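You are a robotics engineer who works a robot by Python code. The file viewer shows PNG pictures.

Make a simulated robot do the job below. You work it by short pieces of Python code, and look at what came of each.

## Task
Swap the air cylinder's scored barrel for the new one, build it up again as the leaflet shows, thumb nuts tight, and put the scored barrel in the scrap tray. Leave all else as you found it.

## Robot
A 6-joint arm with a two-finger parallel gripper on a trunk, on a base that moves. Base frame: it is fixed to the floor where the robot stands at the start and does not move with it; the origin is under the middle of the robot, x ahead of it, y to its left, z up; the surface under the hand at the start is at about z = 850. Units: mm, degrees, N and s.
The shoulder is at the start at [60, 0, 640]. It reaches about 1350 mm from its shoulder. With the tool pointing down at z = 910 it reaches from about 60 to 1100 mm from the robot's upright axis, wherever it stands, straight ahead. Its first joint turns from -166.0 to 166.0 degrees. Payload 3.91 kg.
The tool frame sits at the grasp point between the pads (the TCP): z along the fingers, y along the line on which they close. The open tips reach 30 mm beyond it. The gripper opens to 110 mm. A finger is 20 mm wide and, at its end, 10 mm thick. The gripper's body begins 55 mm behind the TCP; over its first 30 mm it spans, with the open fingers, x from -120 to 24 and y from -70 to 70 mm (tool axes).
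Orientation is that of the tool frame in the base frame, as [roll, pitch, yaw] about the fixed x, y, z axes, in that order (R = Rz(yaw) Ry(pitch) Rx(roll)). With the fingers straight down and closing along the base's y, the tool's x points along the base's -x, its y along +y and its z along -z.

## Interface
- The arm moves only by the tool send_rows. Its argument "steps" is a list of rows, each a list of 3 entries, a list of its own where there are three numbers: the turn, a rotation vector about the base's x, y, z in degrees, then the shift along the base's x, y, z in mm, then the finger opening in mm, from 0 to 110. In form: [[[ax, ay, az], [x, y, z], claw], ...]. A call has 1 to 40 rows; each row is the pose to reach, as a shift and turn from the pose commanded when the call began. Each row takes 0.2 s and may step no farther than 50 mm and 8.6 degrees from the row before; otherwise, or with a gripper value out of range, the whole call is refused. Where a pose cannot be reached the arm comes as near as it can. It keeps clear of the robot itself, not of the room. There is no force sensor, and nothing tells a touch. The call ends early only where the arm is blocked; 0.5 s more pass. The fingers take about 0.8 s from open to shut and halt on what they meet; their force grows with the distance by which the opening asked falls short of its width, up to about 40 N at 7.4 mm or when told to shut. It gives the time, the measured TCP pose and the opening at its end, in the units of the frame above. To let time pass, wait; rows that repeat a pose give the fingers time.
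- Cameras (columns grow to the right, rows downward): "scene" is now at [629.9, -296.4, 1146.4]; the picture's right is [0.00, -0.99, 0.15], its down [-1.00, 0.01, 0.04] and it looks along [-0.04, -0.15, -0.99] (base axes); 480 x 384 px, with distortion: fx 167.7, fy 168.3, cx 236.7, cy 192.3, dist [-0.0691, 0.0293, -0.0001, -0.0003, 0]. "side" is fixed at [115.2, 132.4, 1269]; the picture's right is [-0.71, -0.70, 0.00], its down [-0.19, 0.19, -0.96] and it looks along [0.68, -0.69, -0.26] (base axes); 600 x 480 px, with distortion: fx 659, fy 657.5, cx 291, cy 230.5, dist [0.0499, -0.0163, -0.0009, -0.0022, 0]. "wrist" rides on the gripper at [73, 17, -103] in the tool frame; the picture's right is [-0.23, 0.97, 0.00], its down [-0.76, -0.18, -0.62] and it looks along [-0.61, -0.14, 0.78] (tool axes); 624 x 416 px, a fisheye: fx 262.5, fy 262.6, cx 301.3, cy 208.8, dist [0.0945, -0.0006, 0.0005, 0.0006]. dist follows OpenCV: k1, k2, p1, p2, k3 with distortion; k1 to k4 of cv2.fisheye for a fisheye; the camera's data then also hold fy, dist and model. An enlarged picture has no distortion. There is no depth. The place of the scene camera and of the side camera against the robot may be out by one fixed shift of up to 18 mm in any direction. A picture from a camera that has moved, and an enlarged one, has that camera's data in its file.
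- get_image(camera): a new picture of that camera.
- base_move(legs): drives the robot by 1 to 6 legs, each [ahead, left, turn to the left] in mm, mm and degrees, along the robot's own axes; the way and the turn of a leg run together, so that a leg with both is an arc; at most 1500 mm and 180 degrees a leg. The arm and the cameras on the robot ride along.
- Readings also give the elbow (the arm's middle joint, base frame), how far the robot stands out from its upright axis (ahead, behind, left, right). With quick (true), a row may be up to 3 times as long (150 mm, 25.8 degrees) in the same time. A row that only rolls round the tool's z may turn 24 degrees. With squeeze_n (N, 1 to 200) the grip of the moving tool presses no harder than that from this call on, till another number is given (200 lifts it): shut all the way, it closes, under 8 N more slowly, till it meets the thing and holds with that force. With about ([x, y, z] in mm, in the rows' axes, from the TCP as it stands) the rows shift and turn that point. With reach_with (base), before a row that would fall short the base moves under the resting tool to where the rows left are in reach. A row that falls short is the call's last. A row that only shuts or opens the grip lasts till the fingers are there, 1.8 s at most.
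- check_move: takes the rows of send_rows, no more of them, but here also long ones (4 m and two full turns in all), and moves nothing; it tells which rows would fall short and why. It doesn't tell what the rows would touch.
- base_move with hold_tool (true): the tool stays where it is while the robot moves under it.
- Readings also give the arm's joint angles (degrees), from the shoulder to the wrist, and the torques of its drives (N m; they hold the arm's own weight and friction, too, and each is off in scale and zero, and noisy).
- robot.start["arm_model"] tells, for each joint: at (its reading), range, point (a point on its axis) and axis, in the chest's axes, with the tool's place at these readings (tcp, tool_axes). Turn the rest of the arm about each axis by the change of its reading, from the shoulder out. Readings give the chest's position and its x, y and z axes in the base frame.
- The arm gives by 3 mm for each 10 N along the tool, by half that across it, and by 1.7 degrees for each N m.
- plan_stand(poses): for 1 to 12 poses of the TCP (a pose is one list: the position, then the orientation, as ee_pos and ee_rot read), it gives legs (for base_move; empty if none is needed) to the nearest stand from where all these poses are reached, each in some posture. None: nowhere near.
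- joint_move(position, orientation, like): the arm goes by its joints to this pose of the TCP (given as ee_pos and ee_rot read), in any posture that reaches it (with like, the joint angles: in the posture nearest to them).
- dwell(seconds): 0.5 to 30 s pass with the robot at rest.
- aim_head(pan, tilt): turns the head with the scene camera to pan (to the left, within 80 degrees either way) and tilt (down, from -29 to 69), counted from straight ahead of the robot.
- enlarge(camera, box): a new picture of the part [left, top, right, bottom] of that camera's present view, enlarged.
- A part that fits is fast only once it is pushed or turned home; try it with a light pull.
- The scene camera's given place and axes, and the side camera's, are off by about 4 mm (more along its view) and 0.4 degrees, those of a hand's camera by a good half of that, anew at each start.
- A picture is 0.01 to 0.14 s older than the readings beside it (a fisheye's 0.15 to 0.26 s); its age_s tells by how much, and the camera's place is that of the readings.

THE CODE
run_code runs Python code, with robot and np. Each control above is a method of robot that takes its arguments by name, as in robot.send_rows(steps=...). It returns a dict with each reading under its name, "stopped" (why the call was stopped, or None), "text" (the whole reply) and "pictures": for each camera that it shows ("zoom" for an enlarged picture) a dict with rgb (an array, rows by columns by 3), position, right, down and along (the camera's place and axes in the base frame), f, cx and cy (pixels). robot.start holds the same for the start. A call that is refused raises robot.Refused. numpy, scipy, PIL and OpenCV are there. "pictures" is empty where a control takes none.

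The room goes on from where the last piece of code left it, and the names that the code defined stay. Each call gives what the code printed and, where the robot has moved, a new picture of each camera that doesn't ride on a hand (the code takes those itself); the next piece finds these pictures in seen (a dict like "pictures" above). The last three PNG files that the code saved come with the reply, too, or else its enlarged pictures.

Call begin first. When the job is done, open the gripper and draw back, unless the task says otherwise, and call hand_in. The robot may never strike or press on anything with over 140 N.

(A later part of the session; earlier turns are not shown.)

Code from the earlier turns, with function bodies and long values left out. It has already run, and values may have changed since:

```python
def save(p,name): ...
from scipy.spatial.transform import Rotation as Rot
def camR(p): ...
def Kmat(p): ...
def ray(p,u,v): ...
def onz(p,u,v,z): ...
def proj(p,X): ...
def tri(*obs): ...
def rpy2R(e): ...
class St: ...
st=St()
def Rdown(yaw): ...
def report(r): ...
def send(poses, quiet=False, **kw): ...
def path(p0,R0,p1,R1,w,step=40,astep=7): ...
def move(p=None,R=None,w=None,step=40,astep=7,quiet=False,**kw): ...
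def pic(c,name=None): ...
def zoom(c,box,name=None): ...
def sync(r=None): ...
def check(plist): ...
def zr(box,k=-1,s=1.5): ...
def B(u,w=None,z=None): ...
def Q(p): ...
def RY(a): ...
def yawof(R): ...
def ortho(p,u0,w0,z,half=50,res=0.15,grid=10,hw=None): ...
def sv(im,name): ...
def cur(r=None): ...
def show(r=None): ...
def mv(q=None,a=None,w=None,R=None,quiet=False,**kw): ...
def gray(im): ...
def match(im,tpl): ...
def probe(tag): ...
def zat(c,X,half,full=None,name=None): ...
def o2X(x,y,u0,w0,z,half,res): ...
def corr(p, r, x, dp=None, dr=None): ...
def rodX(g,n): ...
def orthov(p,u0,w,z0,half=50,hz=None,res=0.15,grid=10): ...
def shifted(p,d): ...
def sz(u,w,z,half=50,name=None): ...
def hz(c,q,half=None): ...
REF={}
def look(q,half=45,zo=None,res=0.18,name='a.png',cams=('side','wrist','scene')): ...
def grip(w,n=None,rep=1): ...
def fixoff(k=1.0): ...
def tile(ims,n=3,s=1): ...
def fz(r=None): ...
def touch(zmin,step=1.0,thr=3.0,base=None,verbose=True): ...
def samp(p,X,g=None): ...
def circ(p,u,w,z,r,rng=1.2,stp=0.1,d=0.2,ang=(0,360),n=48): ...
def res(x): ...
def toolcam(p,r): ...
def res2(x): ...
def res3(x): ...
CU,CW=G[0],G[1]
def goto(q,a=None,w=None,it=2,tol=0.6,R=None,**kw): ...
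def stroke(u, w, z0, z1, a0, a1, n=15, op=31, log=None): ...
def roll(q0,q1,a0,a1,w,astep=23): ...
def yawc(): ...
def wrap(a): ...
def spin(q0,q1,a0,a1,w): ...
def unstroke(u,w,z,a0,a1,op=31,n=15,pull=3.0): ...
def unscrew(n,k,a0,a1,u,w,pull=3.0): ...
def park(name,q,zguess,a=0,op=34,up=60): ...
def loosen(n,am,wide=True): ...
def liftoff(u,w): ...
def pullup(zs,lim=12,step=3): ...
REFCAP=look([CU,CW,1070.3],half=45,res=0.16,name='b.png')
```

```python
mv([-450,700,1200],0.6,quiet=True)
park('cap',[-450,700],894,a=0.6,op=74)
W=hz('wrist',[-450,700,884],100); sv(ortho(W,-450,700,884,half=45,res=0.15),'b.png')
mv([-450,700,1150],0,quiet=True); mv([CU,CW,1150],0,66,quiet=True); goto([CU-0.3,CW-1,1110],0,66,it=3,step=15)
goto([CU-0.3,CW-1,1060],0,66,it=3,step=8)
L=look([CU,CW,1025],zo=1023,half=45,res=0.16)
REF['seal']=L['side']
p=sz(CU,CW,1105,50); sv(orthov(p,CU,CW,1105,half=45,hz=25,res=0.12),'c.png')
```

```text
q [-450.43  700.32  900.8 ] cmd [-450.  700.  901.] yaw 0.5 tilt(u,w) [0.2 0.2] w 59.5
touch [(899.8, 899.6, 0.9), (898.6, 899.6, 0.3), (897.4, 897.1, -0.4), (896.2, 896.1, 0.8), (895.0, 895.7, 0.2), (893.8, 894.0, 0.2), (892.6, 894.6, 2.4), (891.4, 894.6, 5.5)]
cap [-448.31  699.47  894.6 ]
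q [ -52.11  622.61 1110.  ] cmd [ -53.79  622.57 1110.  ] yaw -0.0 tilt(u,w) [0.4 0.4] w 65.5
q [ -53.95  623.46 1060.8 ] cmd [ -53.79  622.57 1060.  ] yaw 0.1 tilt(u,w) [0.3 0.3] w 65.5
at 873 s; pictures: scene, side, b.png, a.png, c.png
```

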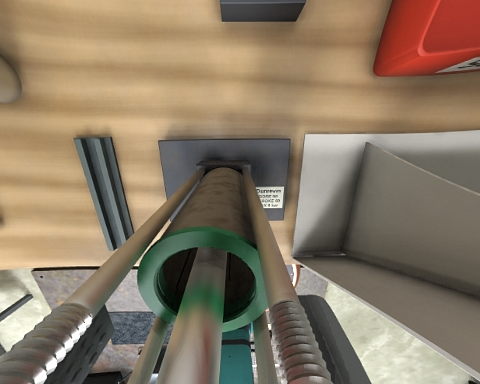

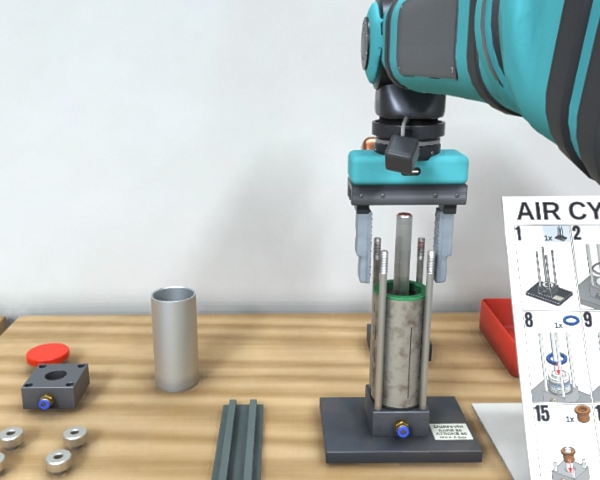

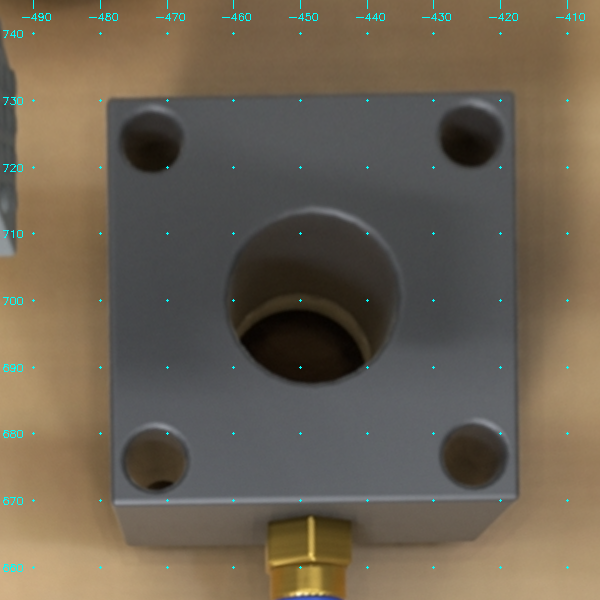

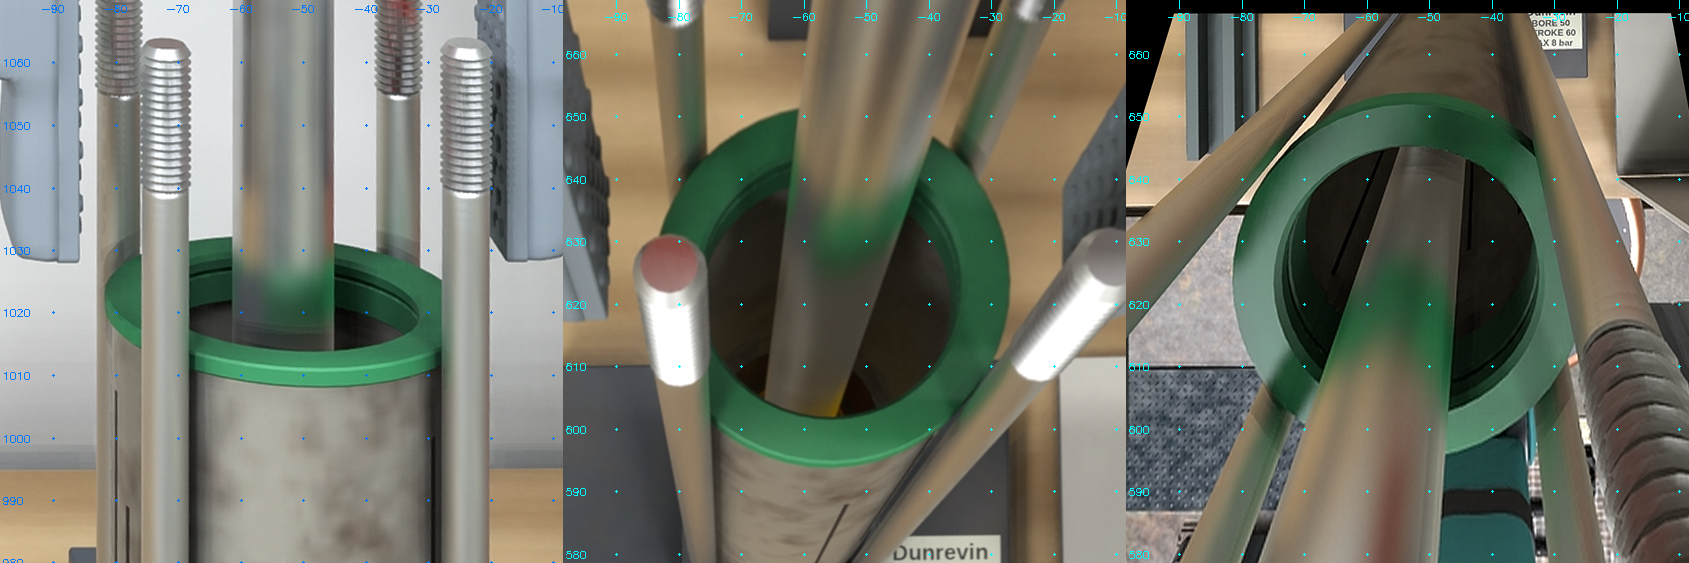

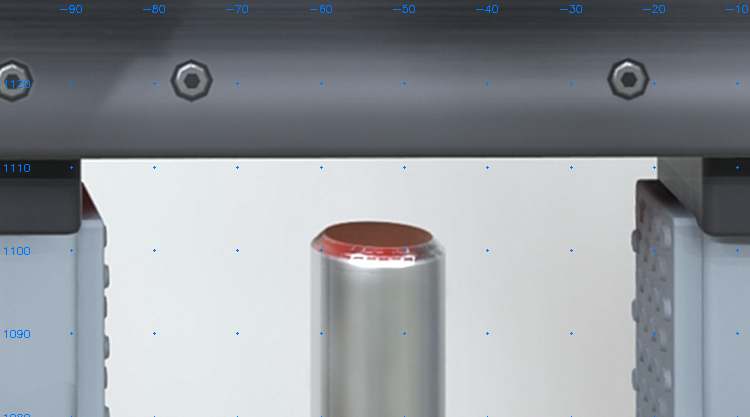

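```python
mv([CU-0.3,CW-1,1053],0,66,step=3); mv([CU-0.3,CW-1,1049.5],0,66,step=1.5)
def sidev(u,w,z,half=45,hz_=20,res=0.1,name='a.png'):
    p=sz(u,w,z,max(50,half*1.15)); im=orthov(p,u,w,z,half=half,hz=hz_,res=res,grid=5 if res<0.09 else 10)
    if name: sv(im,name)
    return im
_=sidev(CU,CW,1020,45,15,0.07)
```

```text
q [ -52.54  620.91 1053.6 ] cmd [ -53.79  622.57 1053.  ] yaw 0.1 tilt(u,w) [0.3 0.3] w 65.5
q [ -53.46  622.11 1048.4 ] cmd [ -53.79  622.57 1049.5 ] yaw 0.1 tilt(u,w) [0.3 0.3] w 65.5
at 875 s; pictures: scene, side, a.png
```

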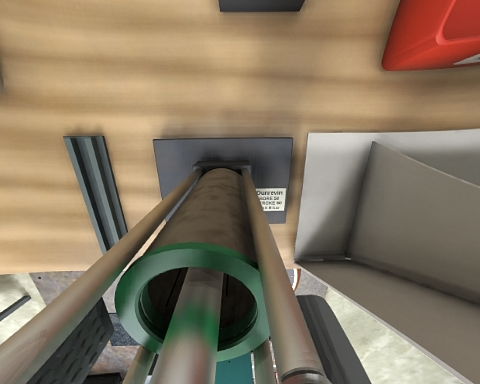

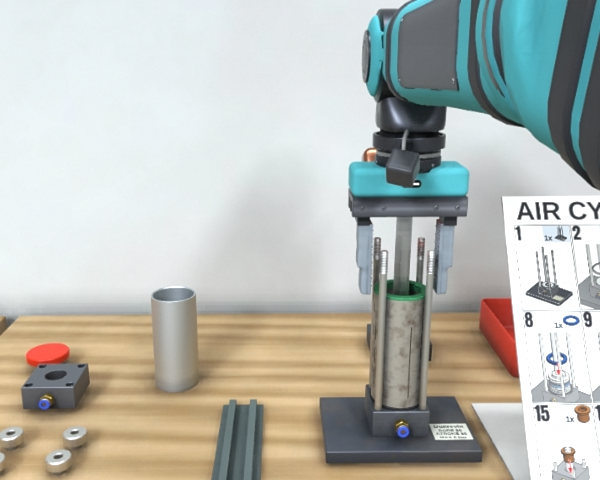

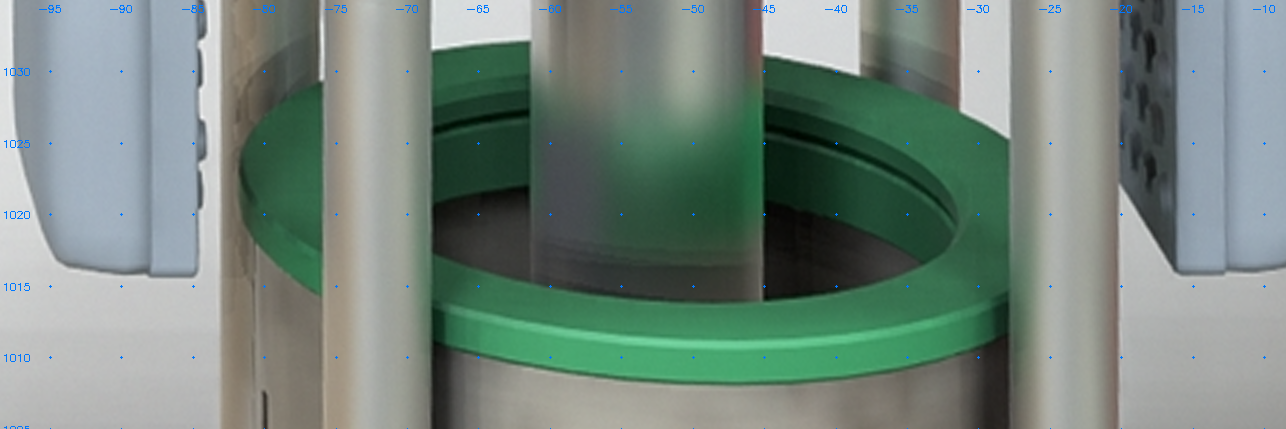

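```python
grip(0,10)
i0=sidev(CU,CW,1020,45,18,0.1,None)
ok=pullup([1052,1055,1060],step=1.5)
i1=sidev(CU,CW,1025,45,18,0.1,None); sv(tile([i0,i1],2),'a.png')
```

```text
q [ -53.53  622.04 1048.6 ] cmd [ -53.79  622.57 1049.5 ] yaw 0.2 tilt(u,w) [0.3 0.2] w 56.8
[(1052, 1052.1, 1.0, 56.7), (1055, 1055.1, -0.4, 56.8), (1060, 1060.0, 0.7, 56.7)]
at 879 s; pictures: scene, side, a.png
```

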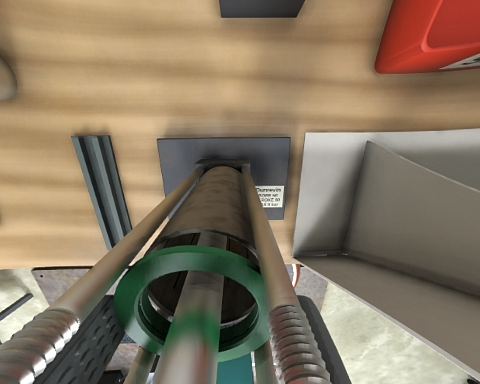

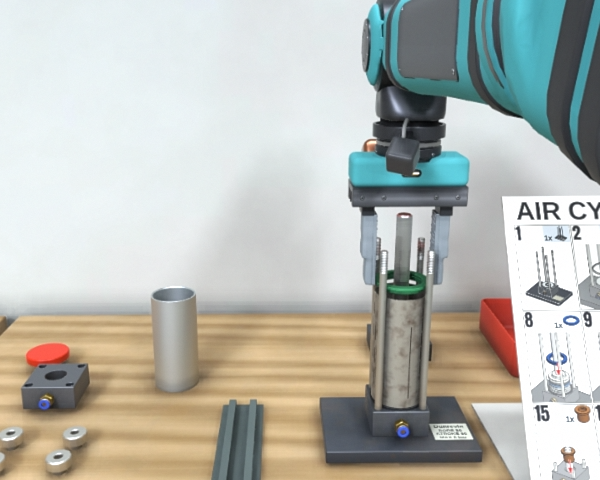

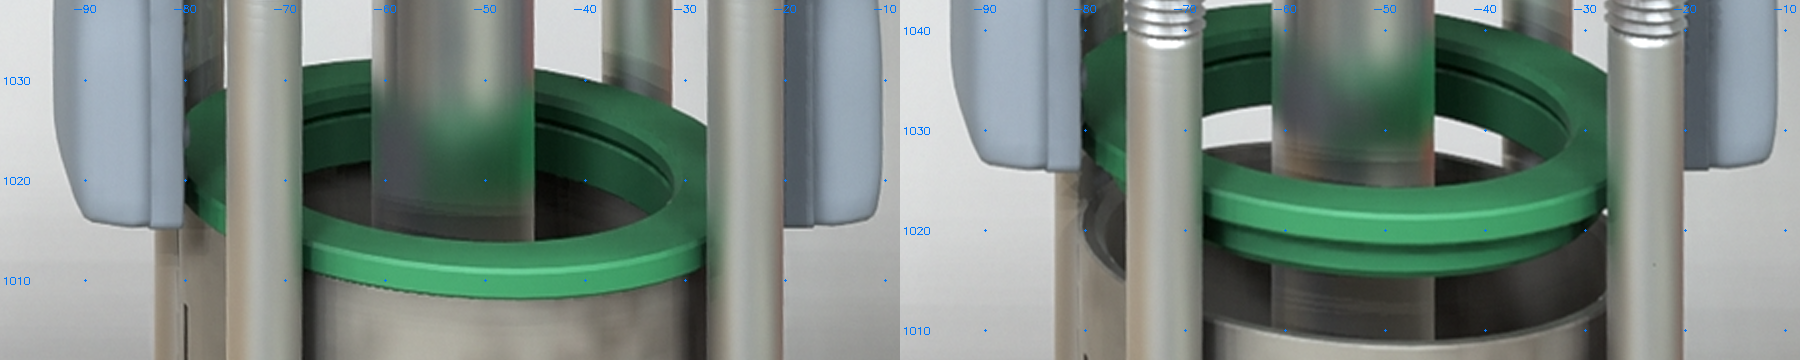

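```python
grip(0,20)
ok=pullup([1068,1076,1084],step=2,lim=5)
i0=sidev(CU,CW,1052,45,22,0.1,None)
if ok: ok=pullup([1092,1100,1110],step=2,lim=5)
i1=sidev(CU,CW,1075,45,22,0.1,None); sv(tile([i0,i1],2),'a.png')
```

```text
q [ -53.81  621.76 1060.5 ] cmd [ -53.79  622.57 1060.  ] yaw 0.2 tilt(u,w) [0.3 0.1] w 56.5
[(1068, 1067.8, 1.0, 56.5), (1076, 1075.2, 0.5, 56.5), (1084, 1084.5, 0.1, 56.5)]
[(1092, 1091.5, -0.2, 56.5), (1100, 1099.8, -0.6, 56.5), (1110, 1110.6, -0.4, 56.5)]
at 887 s; pictures: scene, side, a.png
```

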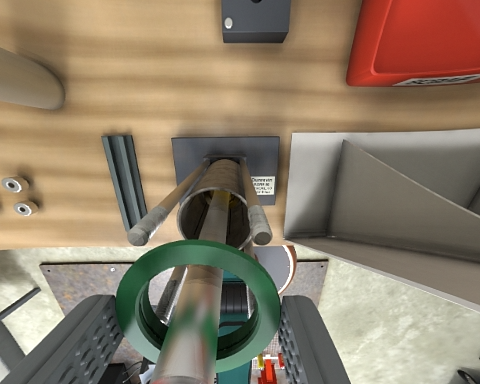

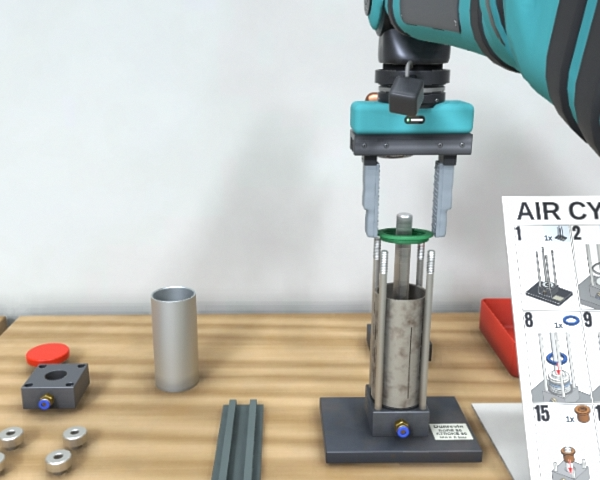

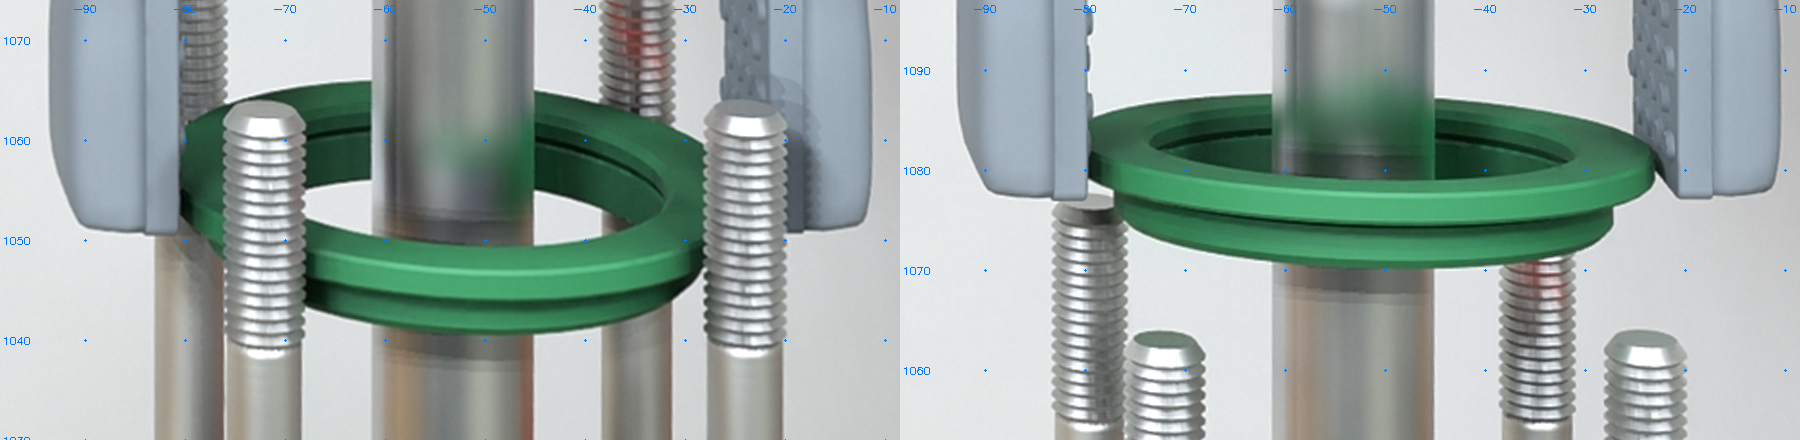

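```python
ok=pullup([1130,1160],step=5,lim=5)
mv([-550,700,1160],0,quiet=True)
park('seal',[-550,700],886,op=68)
W=hz('wrist',[-550,700,858],100); sv(ortho(W,-550,700,858,half=40,res=0.15),'b.png')
mv([-550,700,1060],0,quiet=True); goto([-321,737,1030],0,70)
L=look([-321,737,970],half=40,res=0.15,cams=('wrist','scene'))
```

```text
[(1130, 1128.9, 1.0, 56.5), (1160, 1160.5, 0.6, 56.5)]
q [-549.35  700.25  893.2 ] cmd [-550.  700.  893.] yaw 0.1 tilt(u,w) [0.2 0. ] w 56.5
touch [(891.8, 891.5, 0.2), (890.6, 889.8, -0.0), (889.4, 889.5, -0.2), (888.2, 887.9, -0.7), (887.0, 887.0, 1.5), (885.8, 885.8, 1.1), (884.6, 885.5, 3.9)]
seal [-547.87  700.6   885.5 ]
q [-320.46  736.52 1030.4 ] cmd [-321.  737. 1030.] yaw 0.2 tilt(u,w) [0.2 0.3] w 69.8
at 907 s; pictures: scene, side, b.png, a.png
```

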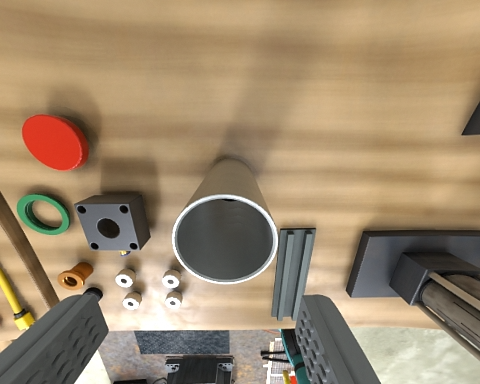

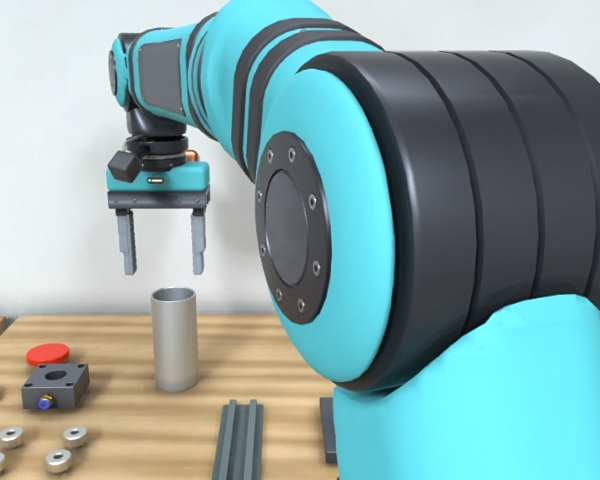

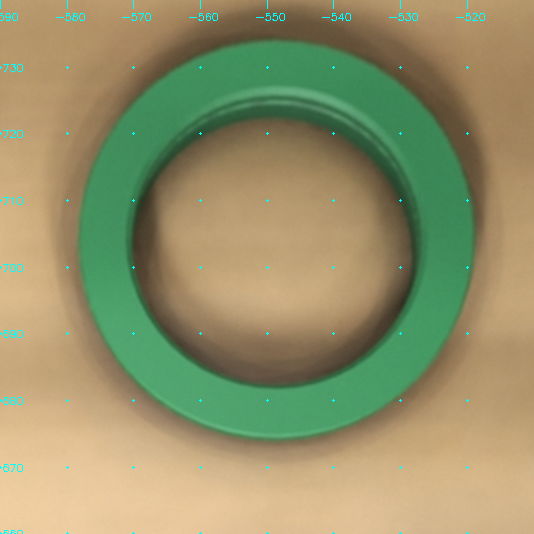

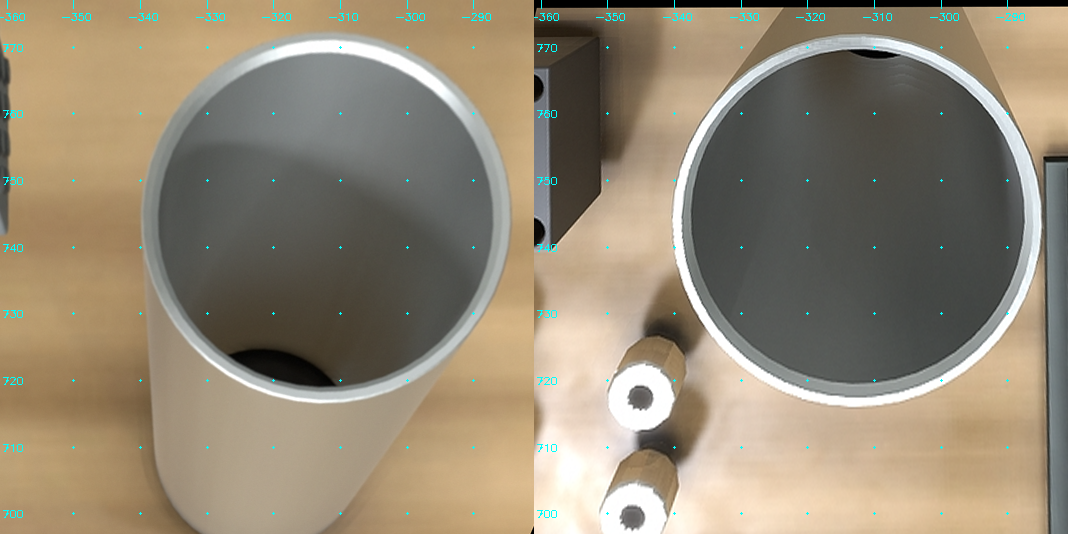

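```python
mv([-321,737,1150],0,quiet=True); mv([CU,CW,1150],0,66,quiet=True); goto([CU-0.3,CW-1,1110],0,66,it=3,step=15)
goto([CU-0.3,CW-1,1056],0,66,it=3,step=8)
REF['old']=sz(CU,CW,1020,55); REF['rodtop']=sz(CU,CW,1085,50)
touch(1036,1.0,thr=2.5)
show()
_=sidev(CU,CW,1015,45,18,0.08)
```

```text
q [ -54.02  623.53 1110.2 ] cmd [ -53.79  622.57 1110.  ] yaw 0.1 tilt(u,w) [0.1 0.3] w 66.0
q [ -54.16  622.82 1054.2 ] cmd [ -53.79  622.57 1056.  ] yaw 0.1 tilt(u,w) [-0.   0.3] w 66.0
touch [(1055.0, 1053.9, -0.0), (1054.0, 1052.0, 0.3), (1053.0, 1050.0, 0.1), (1052.0, 1049.5, 0.9), (1051.0, 1047.8, 0.6), (1050.0, 1047.9, 0.4), (1049.0, 1047.5, 0.3), (1048.0, 1046.2, 0.5), (1047.0, 1046.2, 2.0), (1046.0, 1047.1, 3.8)]
q [ -52.26  623.03 1047.1 ] cmd [ -53.79  622.57 1046.  ] yaw 0.1 tilt(u,w) [0.1 0.3] w 66.0
at 921 s; pictures: scene, side, a.png
```

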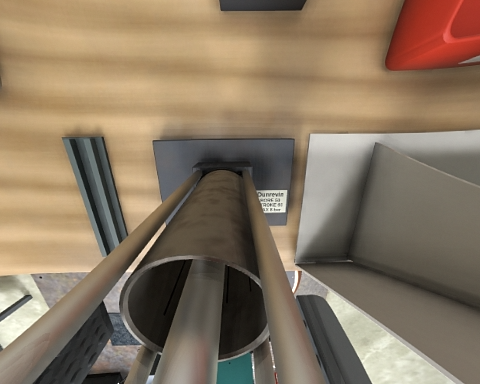

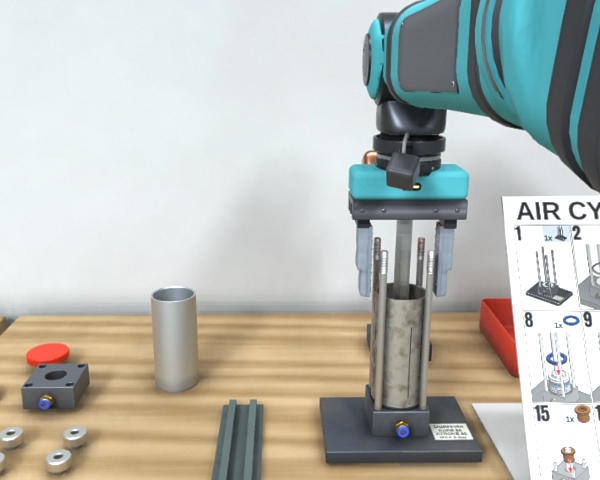

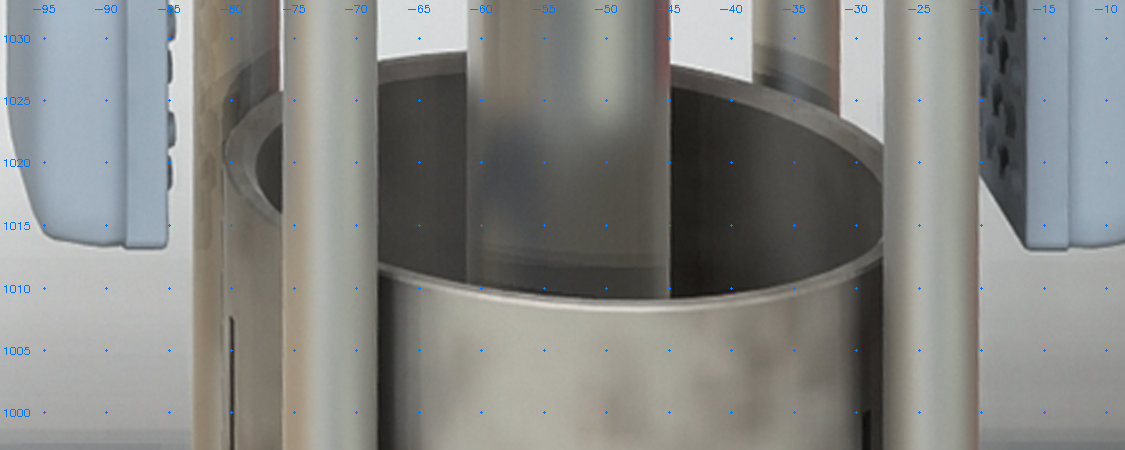

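```python
mv([CU-0.6,CW-1,1046.8],0,66)
grip(0,25)
ok=pullup([1049,1052,1056,1062],step=1.5,lim=20)
i0=sidev(CU,CW,1030,45,20,0.1,None); i1=sidev(CU,CW,912,45,20,0.1,None); sv(tile([i0,i1],2),'a.png')
```

```text
q [ -52.11  623.17 1047.1 ] cmd [ -54.09  622.57 1046.8 ] yaw 0.1 tilt(u,w) [0.1 0.3] w 66.0
q [ -52.11  623.17 1047.1 ] cmd [ -54.09  622.57 1046.8 ] yaw 0.1 tilt(u,w) [0.1 0.2] w 54.4
[(1049, 1047.1, -2.2, 54.4), (1052, 1049.3, -3.2, 54.4), (1056, 1054.5, -3.0, 54.4), (1062, 1059.6, -2.7, 54.4)]
at 926 s; pictures: scene, side, a.png
```

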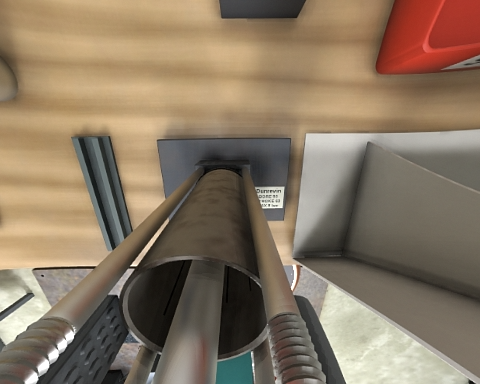

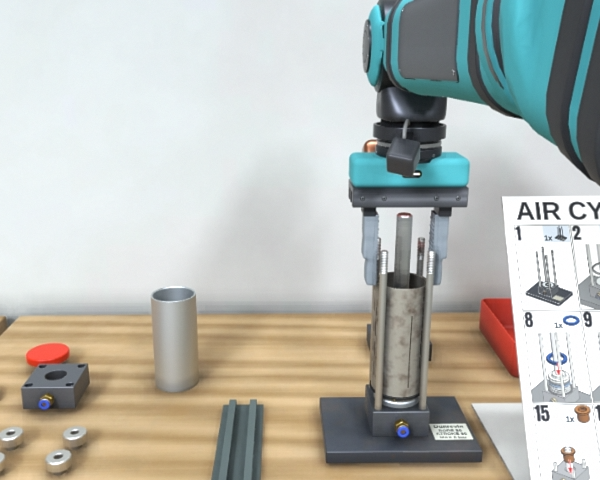

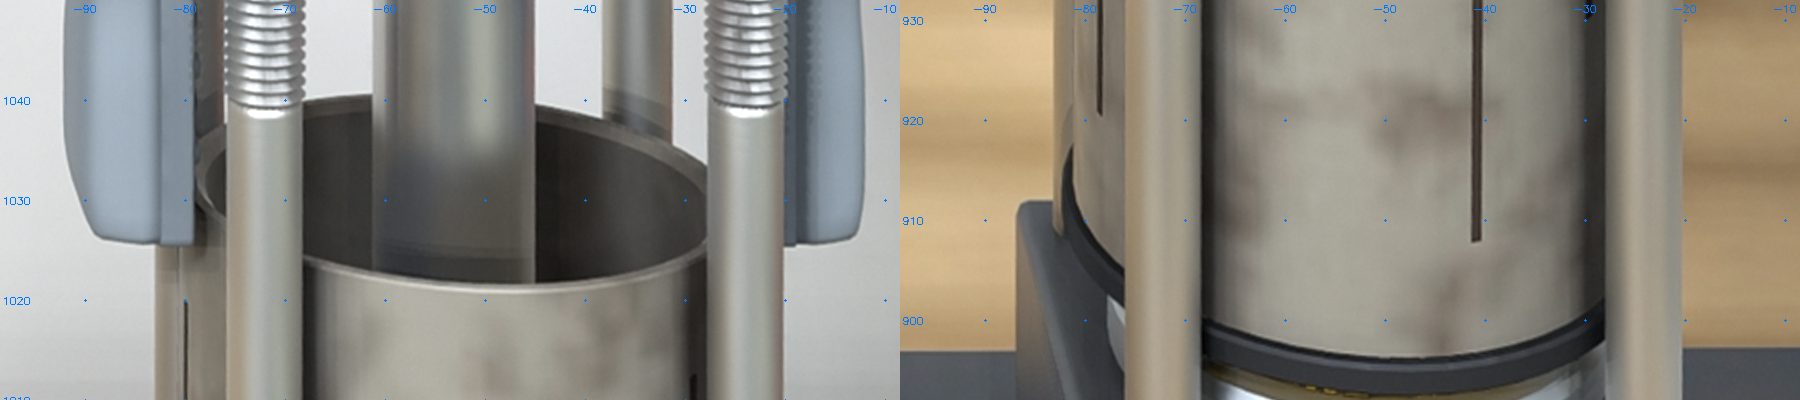

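```python
p=sz(CU,CW,895,50)
sv(tile([orthov(x_,CU,CW,895,half=42,hz=32,res=0.09) for x_ in (REF['bot'],p)],2),'a.png')
z=hz('scene',[CU,CW+25,905],40); save(z,'b.png')
z=hz('wrist',[CU,CW-25,905],52); save(z,'c.png')
```

```text
at 926 s; pictures: a.png, b.png, c.png
```

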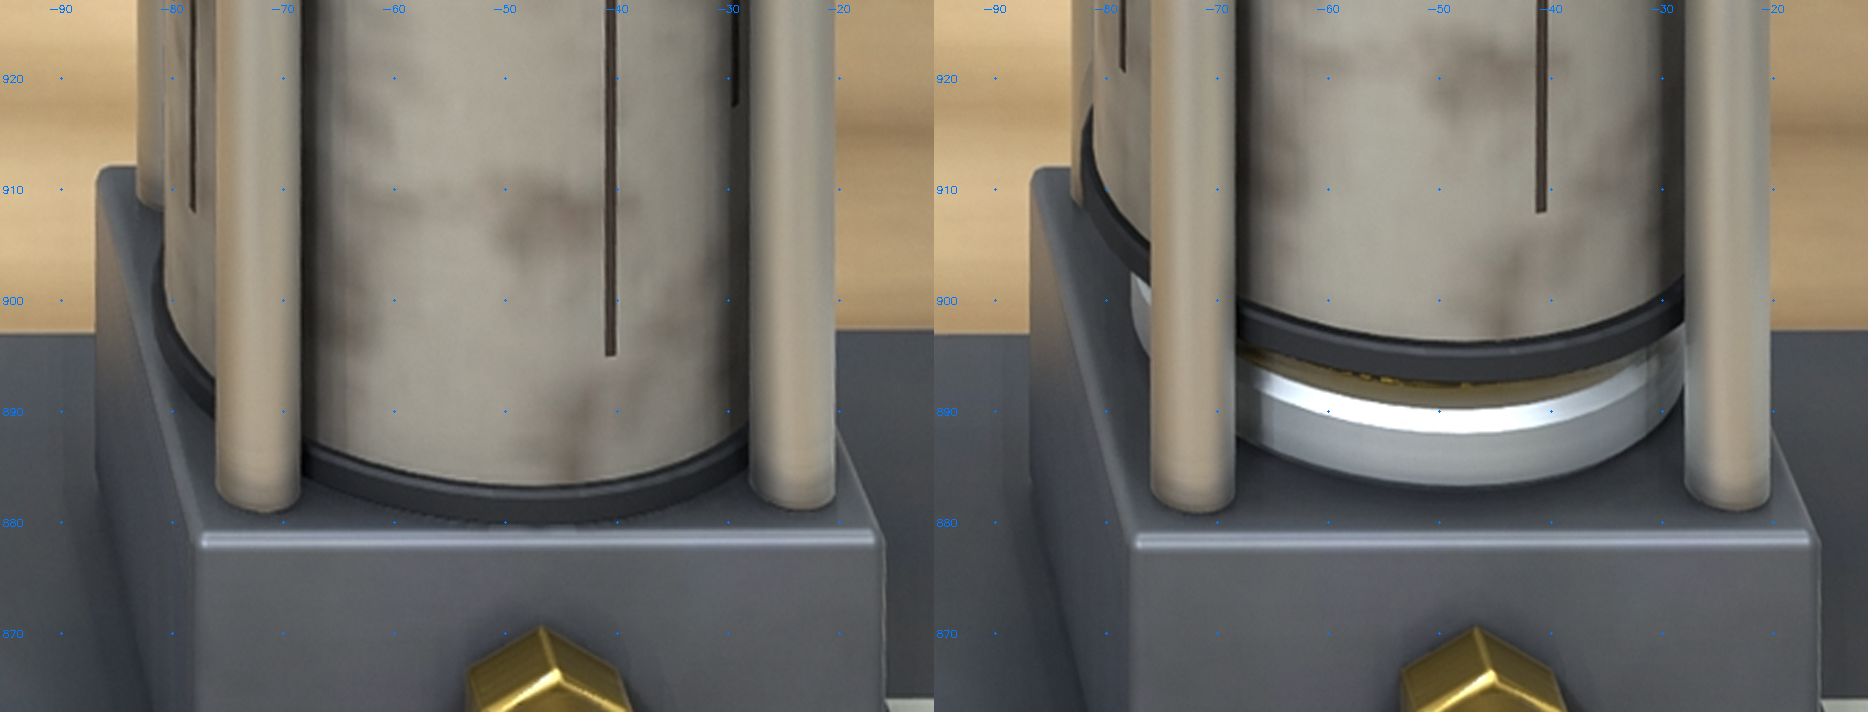

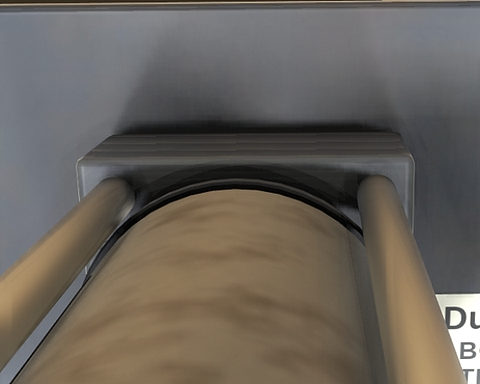

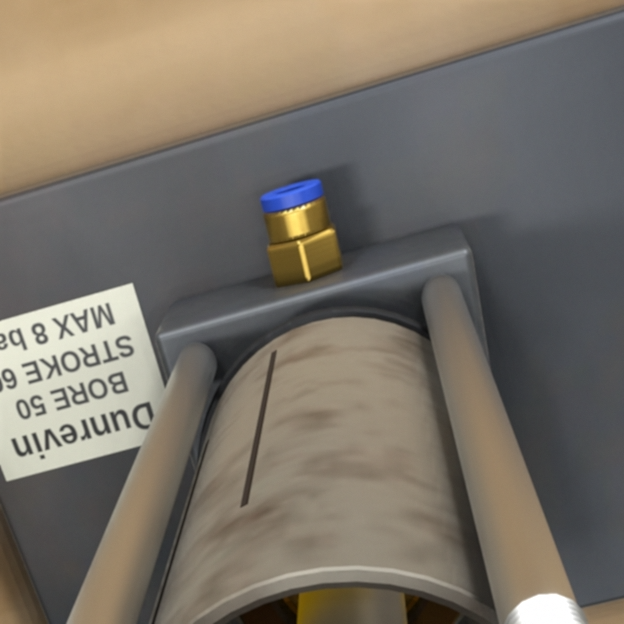

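```python
st.last=robot.dwell(seconds=20)
i0=sidev(CU,CW,895,42,25,0.1,None)
q=Q(st.p)
send([(B(q+[0,0,d]),st.R,0) for d in (8,8,-4,-4,8,8,-4,-4,8,8,-4,-4,0,0)],quick=True)
i1=sidev(CU,CW,895,42,25,0.1,None); sv(tile([i0,i1],2),'a.png')
```

```text
t 949.0 pos [478.5, -402.8, 1060.0] err [ 0.03 -0.83 -2.  ] rerr [-0.21 -0.07  0.1 ] w 54.4 stop None
at 949 s; pictures: scene, side, a.png
```

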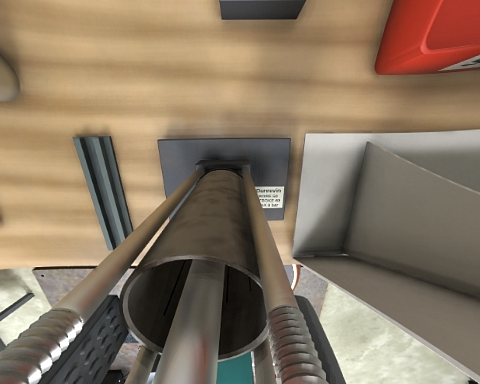

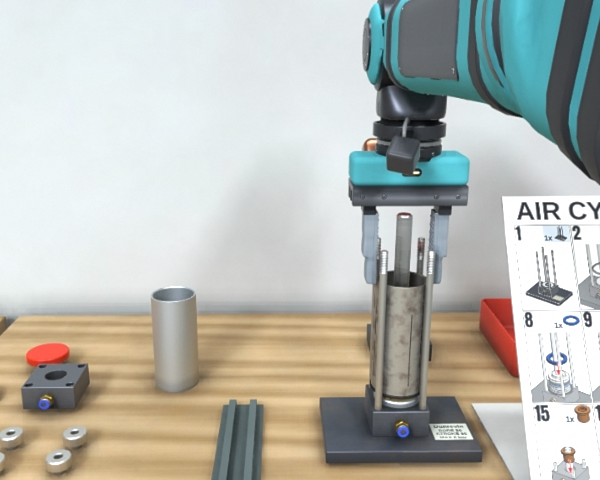

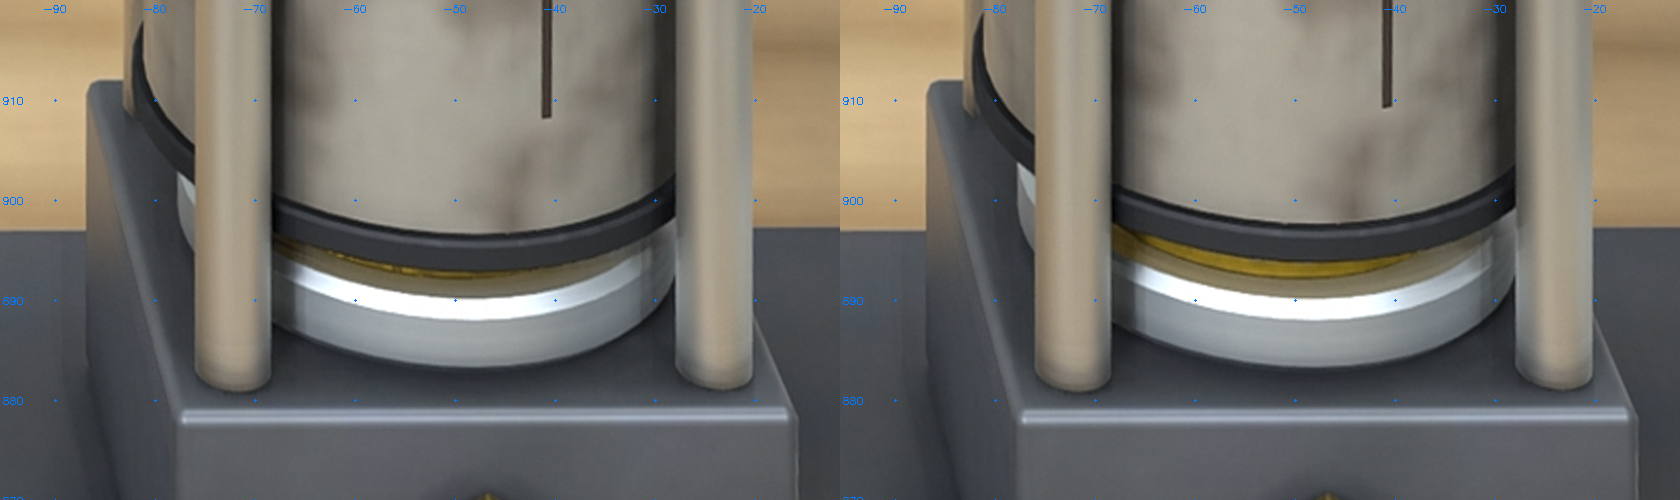

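```python
def Rt(a,tu=0,tw=0): return Rot.from_rotvec(B(tw,-tu,0),degrees=True)*RY(a)
def tiltpose(qg,a,tu,tw,d=29):
    R=Rt(a,tu,tw); return B(qg)-R.apply([0,0,d]),R
def tmove(qg,a,tu,tw,d=29,step=1.5):
    p,R=tiltpose(qg,a,tu,tw,d); r=move(p,R,step=step,astep=0.4,quiet=True); show(r); print('    tq',r['joint torques']); return r
qg=Q(st.p)-[0,0,29]
tmove(qg+[0,0,-6],0,0,0)
ims=[]
for t in (-0.7,-1.4):
    tmove(qg+[0,0,-6],0,t,0); ims.append(sidev(CU,CW,895,42,25,0.14,None))
tmove(qg+[0,0,2],0,-1.4,0); ims.append(sidev(CU,CW,895,42,25,0.14,None))
sv(tile(ims,3),'a.png')
```

```text
q [ -54.09  623.74 1054.3 ] cmd [ -54.09  622.57 1056.  ] yaw 0.1 tilt(u,w) [0.1 0.2] w 54.4
    tq [-0.08, -25.43, 0.66, -19.59, 0.25, -0.04, -0.1]
q [ -52.11  622.75 1054.3 ] cmd [ -53.74  622.57 1056.  ] yaw -0.0 tilt(u,w) [-0.4  0. ] w 54.4
    tq [0.03, -25.66, 0.68, -19.58, 0.26, 0.07, -0.04]
q [ -50.91  623.39 1054.3 ] cmd [ -53.39  622.57 1055.99] yaw -0.0 tilt(u,w) [-1.1  0. ] w 54.4
    tq [0.17, -25.93, 0.48, -19.31, 0.22, 0.17, -0.06]
q [ -53.88  622.54 1063.4 ] cmd [ -53.39  622.57 1063.99] yaw 0.2 tilt(u,w) [-1.2  0.3] w 23.8
    tq [0.09, -25.13, 0.68, -18.51, 0.21, -0.03, -0.1]
at 954 s; pictures: scene, side, a.png
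```

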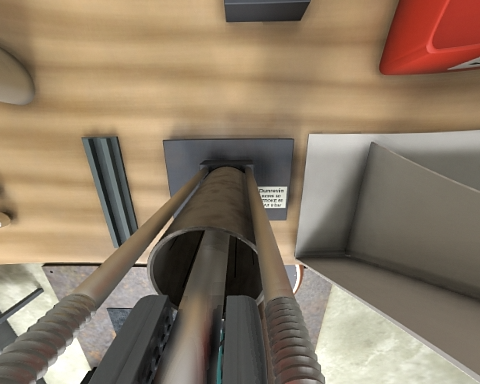

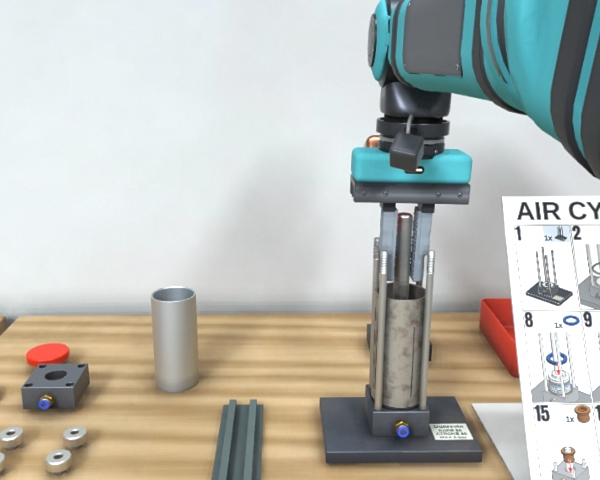

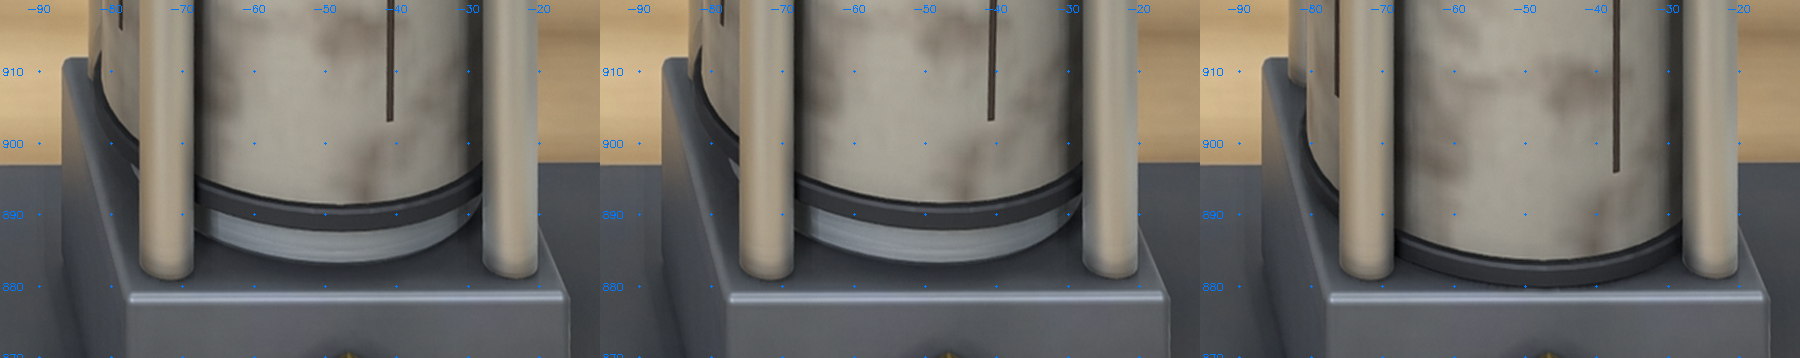

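```python
grip(66,None,2)
def grab_old(n=25):
    goto([CU-0.5,CW-1,1052],0,66,it=3,step=4)
    touch(1040,1.0,thr=2.0); mv(Q(st.p)+[0,0,0.6],quiet=True); grip(0,n)
grab_old()
i0=sidev(CU,CW,1018,42,25,0.14,None)
z0=Q(st.p)[2]
ok=pullup([z0+4,z0+9],step=1.5,lim=20)
i1=sidev(CU,CW,895,42,25,0.14,None); i2=sidev(CU,CW,1090,42,25,0.14,None); sv(tile([i0,i1,i2],3),'a.png')
```

```text
q [ -54.02  622.68 1063.7 ] cmd [ -53.39  622.57 1063.99] yaw -0.0 tilt(u,w) [-1.2  0. ] w 65.6
q [ -53.74  622.4  1052.4 ] cmd [ -53.99  622.57 1052.  ] yaw 0.1 tilt(u,w) [0.4 0.3] w 65.6
touch [(1051.0, 1049.6, 0.3), (1050.0, 1050.0, 0.7), (1049.0, 1048.4, -0.2), (1048.0, 1048.0, 0.3), (1047.0, 1046.6, 0.9), (1046.0, 1047.6, 2.2)]
q [ -54.02  621.55 1046.4 ] cmd [ -53.99  622.57 1046.6 ] yaw 0.1 tilt(u,w) [0.5 0.1] w 54.0
[(np.float64(1050.6), 1049.2, -4.7, 54.0), (np.float64(1055.6), 1054.3, -5.2, 54.0)]
at 964 s; pictures: scene, side, a.png
```

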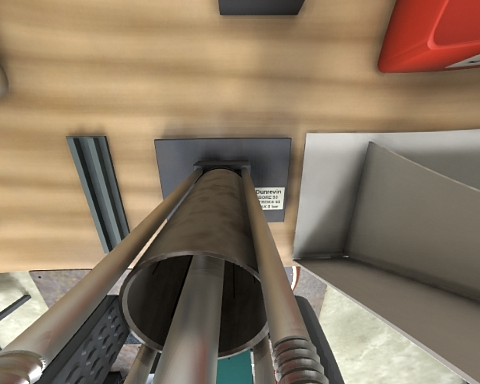

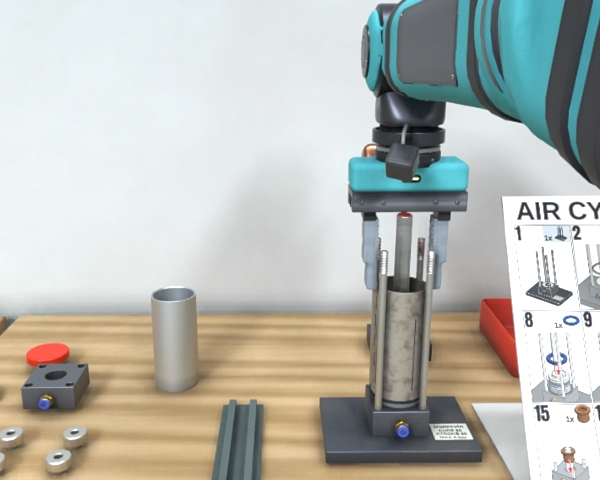

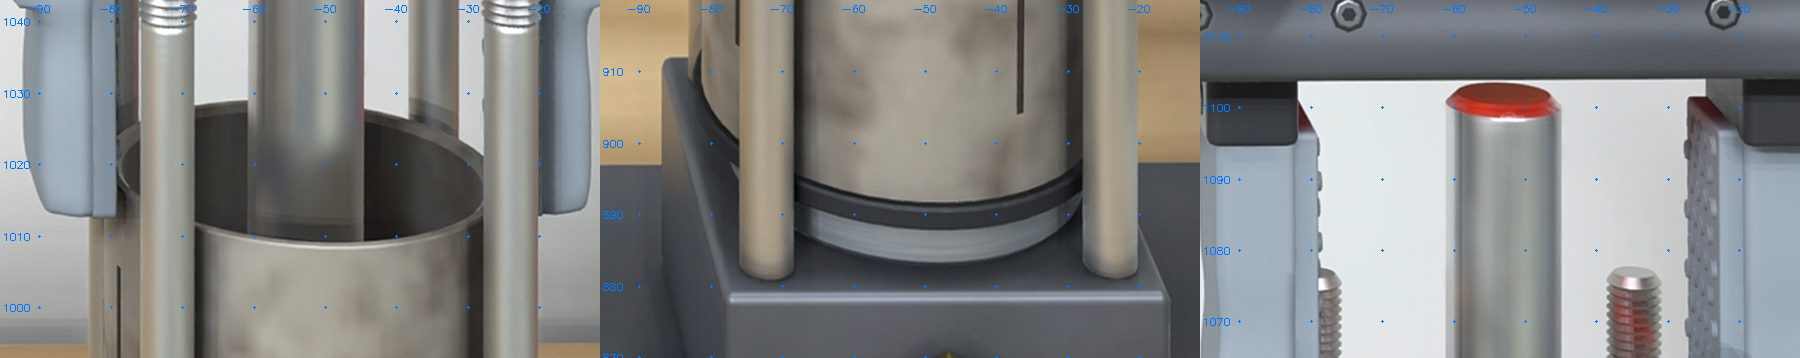

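```python
mv([CU-0.5,CW-1,z0+0.3],0,step=1.5); grip(66,None,2)
mv([CU-0.5,CW-1,1057],0,66,step=4); goto([CU-0.3,CW-0.5,1055],0,47,it=3)
f0=fz()
touch(1045,1.0,thr=2.5); zt=Q(st.p)[2]
mv([CU-0.3,CW-0.5,zt-5.5],0,step=1); print('F',fz()-f0)
ims=[sidev(CU,CW,895,42,25,0.14,None)]
for a in (11,-11,0):
    r=mv([CU-0.3,CW-0.5,zt-5.5],a,astep=2); print('F',fz()-f0,r['joint torques'][6])
    if a: ims.append(sidev(CU,CW,895,42,25,0.14,None))
mv([CU-0.5,CW-1,1057],0,step=2); grip(66,None,2)
grab_old(); z0=Q(st.p)[2]
ok=pullup([z0+4,z0+9],step=1.5,lim=20)
ims.append(sidev(CU,CW,895,42,25,0.14,None)); sv(tile(ims,2),'a.png')
```

```text
q [ -53.32  622.82 1047.1 ] cmd [ -53.99  622.57 1046.9 ] yaw 0.1 tilt(u,w) [0.3 0.1] w 54.0
q [ -53.17  623.24 1047.  ] cmd [ -53.99  622.57 1046.9 ] yaw 0.1 tilt(u,w) [0.3 0.1] w 65.5
q [ -53.32  623.95 1055.4 ] cmd [ -53.99  622.57 1057.  ] yaw 0.1 tilt(u,w) [0.3 0.1] w 65.5
q [ -52.96  621.62 1055.2 ] cmd [ -53.79  623.07 1055.  ] yaw 0.1 tilt(u,w) [0.4 0.4] w 46.5
touch [(1054.0, 1054.4, 0.0), (1053.0, 1054.0, 0.3), (1052.0, 1051.1, -0.2), (1051.0, 1050.9, 0.9), (1050.0, 1050.8, 0.5), (1049.0, 1049.0, 0.1), (1048.0, 1048.6, -0.1), (1047.0, 1049.2, 3.7)]
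q [ -53.74  623.67 1049.1 ] cmd [ -53.79  623.07 1041.5 ] yaw 0.1 tilt(u,w) [0.2 0.4] w 46.7
F [17.65 16.13]
q [ -54.38  621.9  1048.2 ] cmd [ -53.79  623.07 1041.5 ] yaw 10.2 tilt(u,w) [-0.04  0.2 ] w 46.7
F [20.24 15.03] -0.24
q [ -52.47  622.96 1047.8 ] cmd [ -53.79  623.07 1041.5 ] yaw -10.8 tilt(u,w) [0.04 0.2 ] w 46.7
F [16.19 13.98] 0.14
q [ -55.01  623.24 1049.3 ] cmd [ -53.79  623.07 1041.5 ] yaw -0.7 tilt(u,w) [0.  0.1] w 46.6
F [18.84 15.8 ] -0.28
q [ -53.46  623.1  1057.6 ] cmd [ -53.99  622.57 1057.  ] yaw -0.3 tilt(u,w) [0.  0.1] w 46.8
q [ -53.53  623.6  1057.8 ] cmd [ -53.99  622.57 1057.  ] yaw -0.3 tilt(u,w) [ 0. -0.] w 65.5
q [ -54.24  621.9  1052.8 ] cmd [ -53.99  622.57 1052.  ] yaw -0.3 tilt(u,w) [ 0. -0.] w 65.5
touch [(1051.0, 1052.2, -0.0), (1050.0, 1049.6, -0.5), (1049.0, 1049.4, 0.5), (1048.0, 1048.6, -0.5), (1047.0, 1046.7, 0.4), (1046.0, 1046.7, 3.0)]
q [ -53.6   623.24 1046.7 ] cmd [ -53.99  622.57 1046.6 ] yaw -0.3 tilt(u,w) [ 0. -0.] w 53.3
[(np.float64(1050.6), 1049.2, -2.6, 53.3), (np.float64(1055.6), 1054.4, -3.0, 53.3)]
at 995 s; pictures: scene, side, a.png
```

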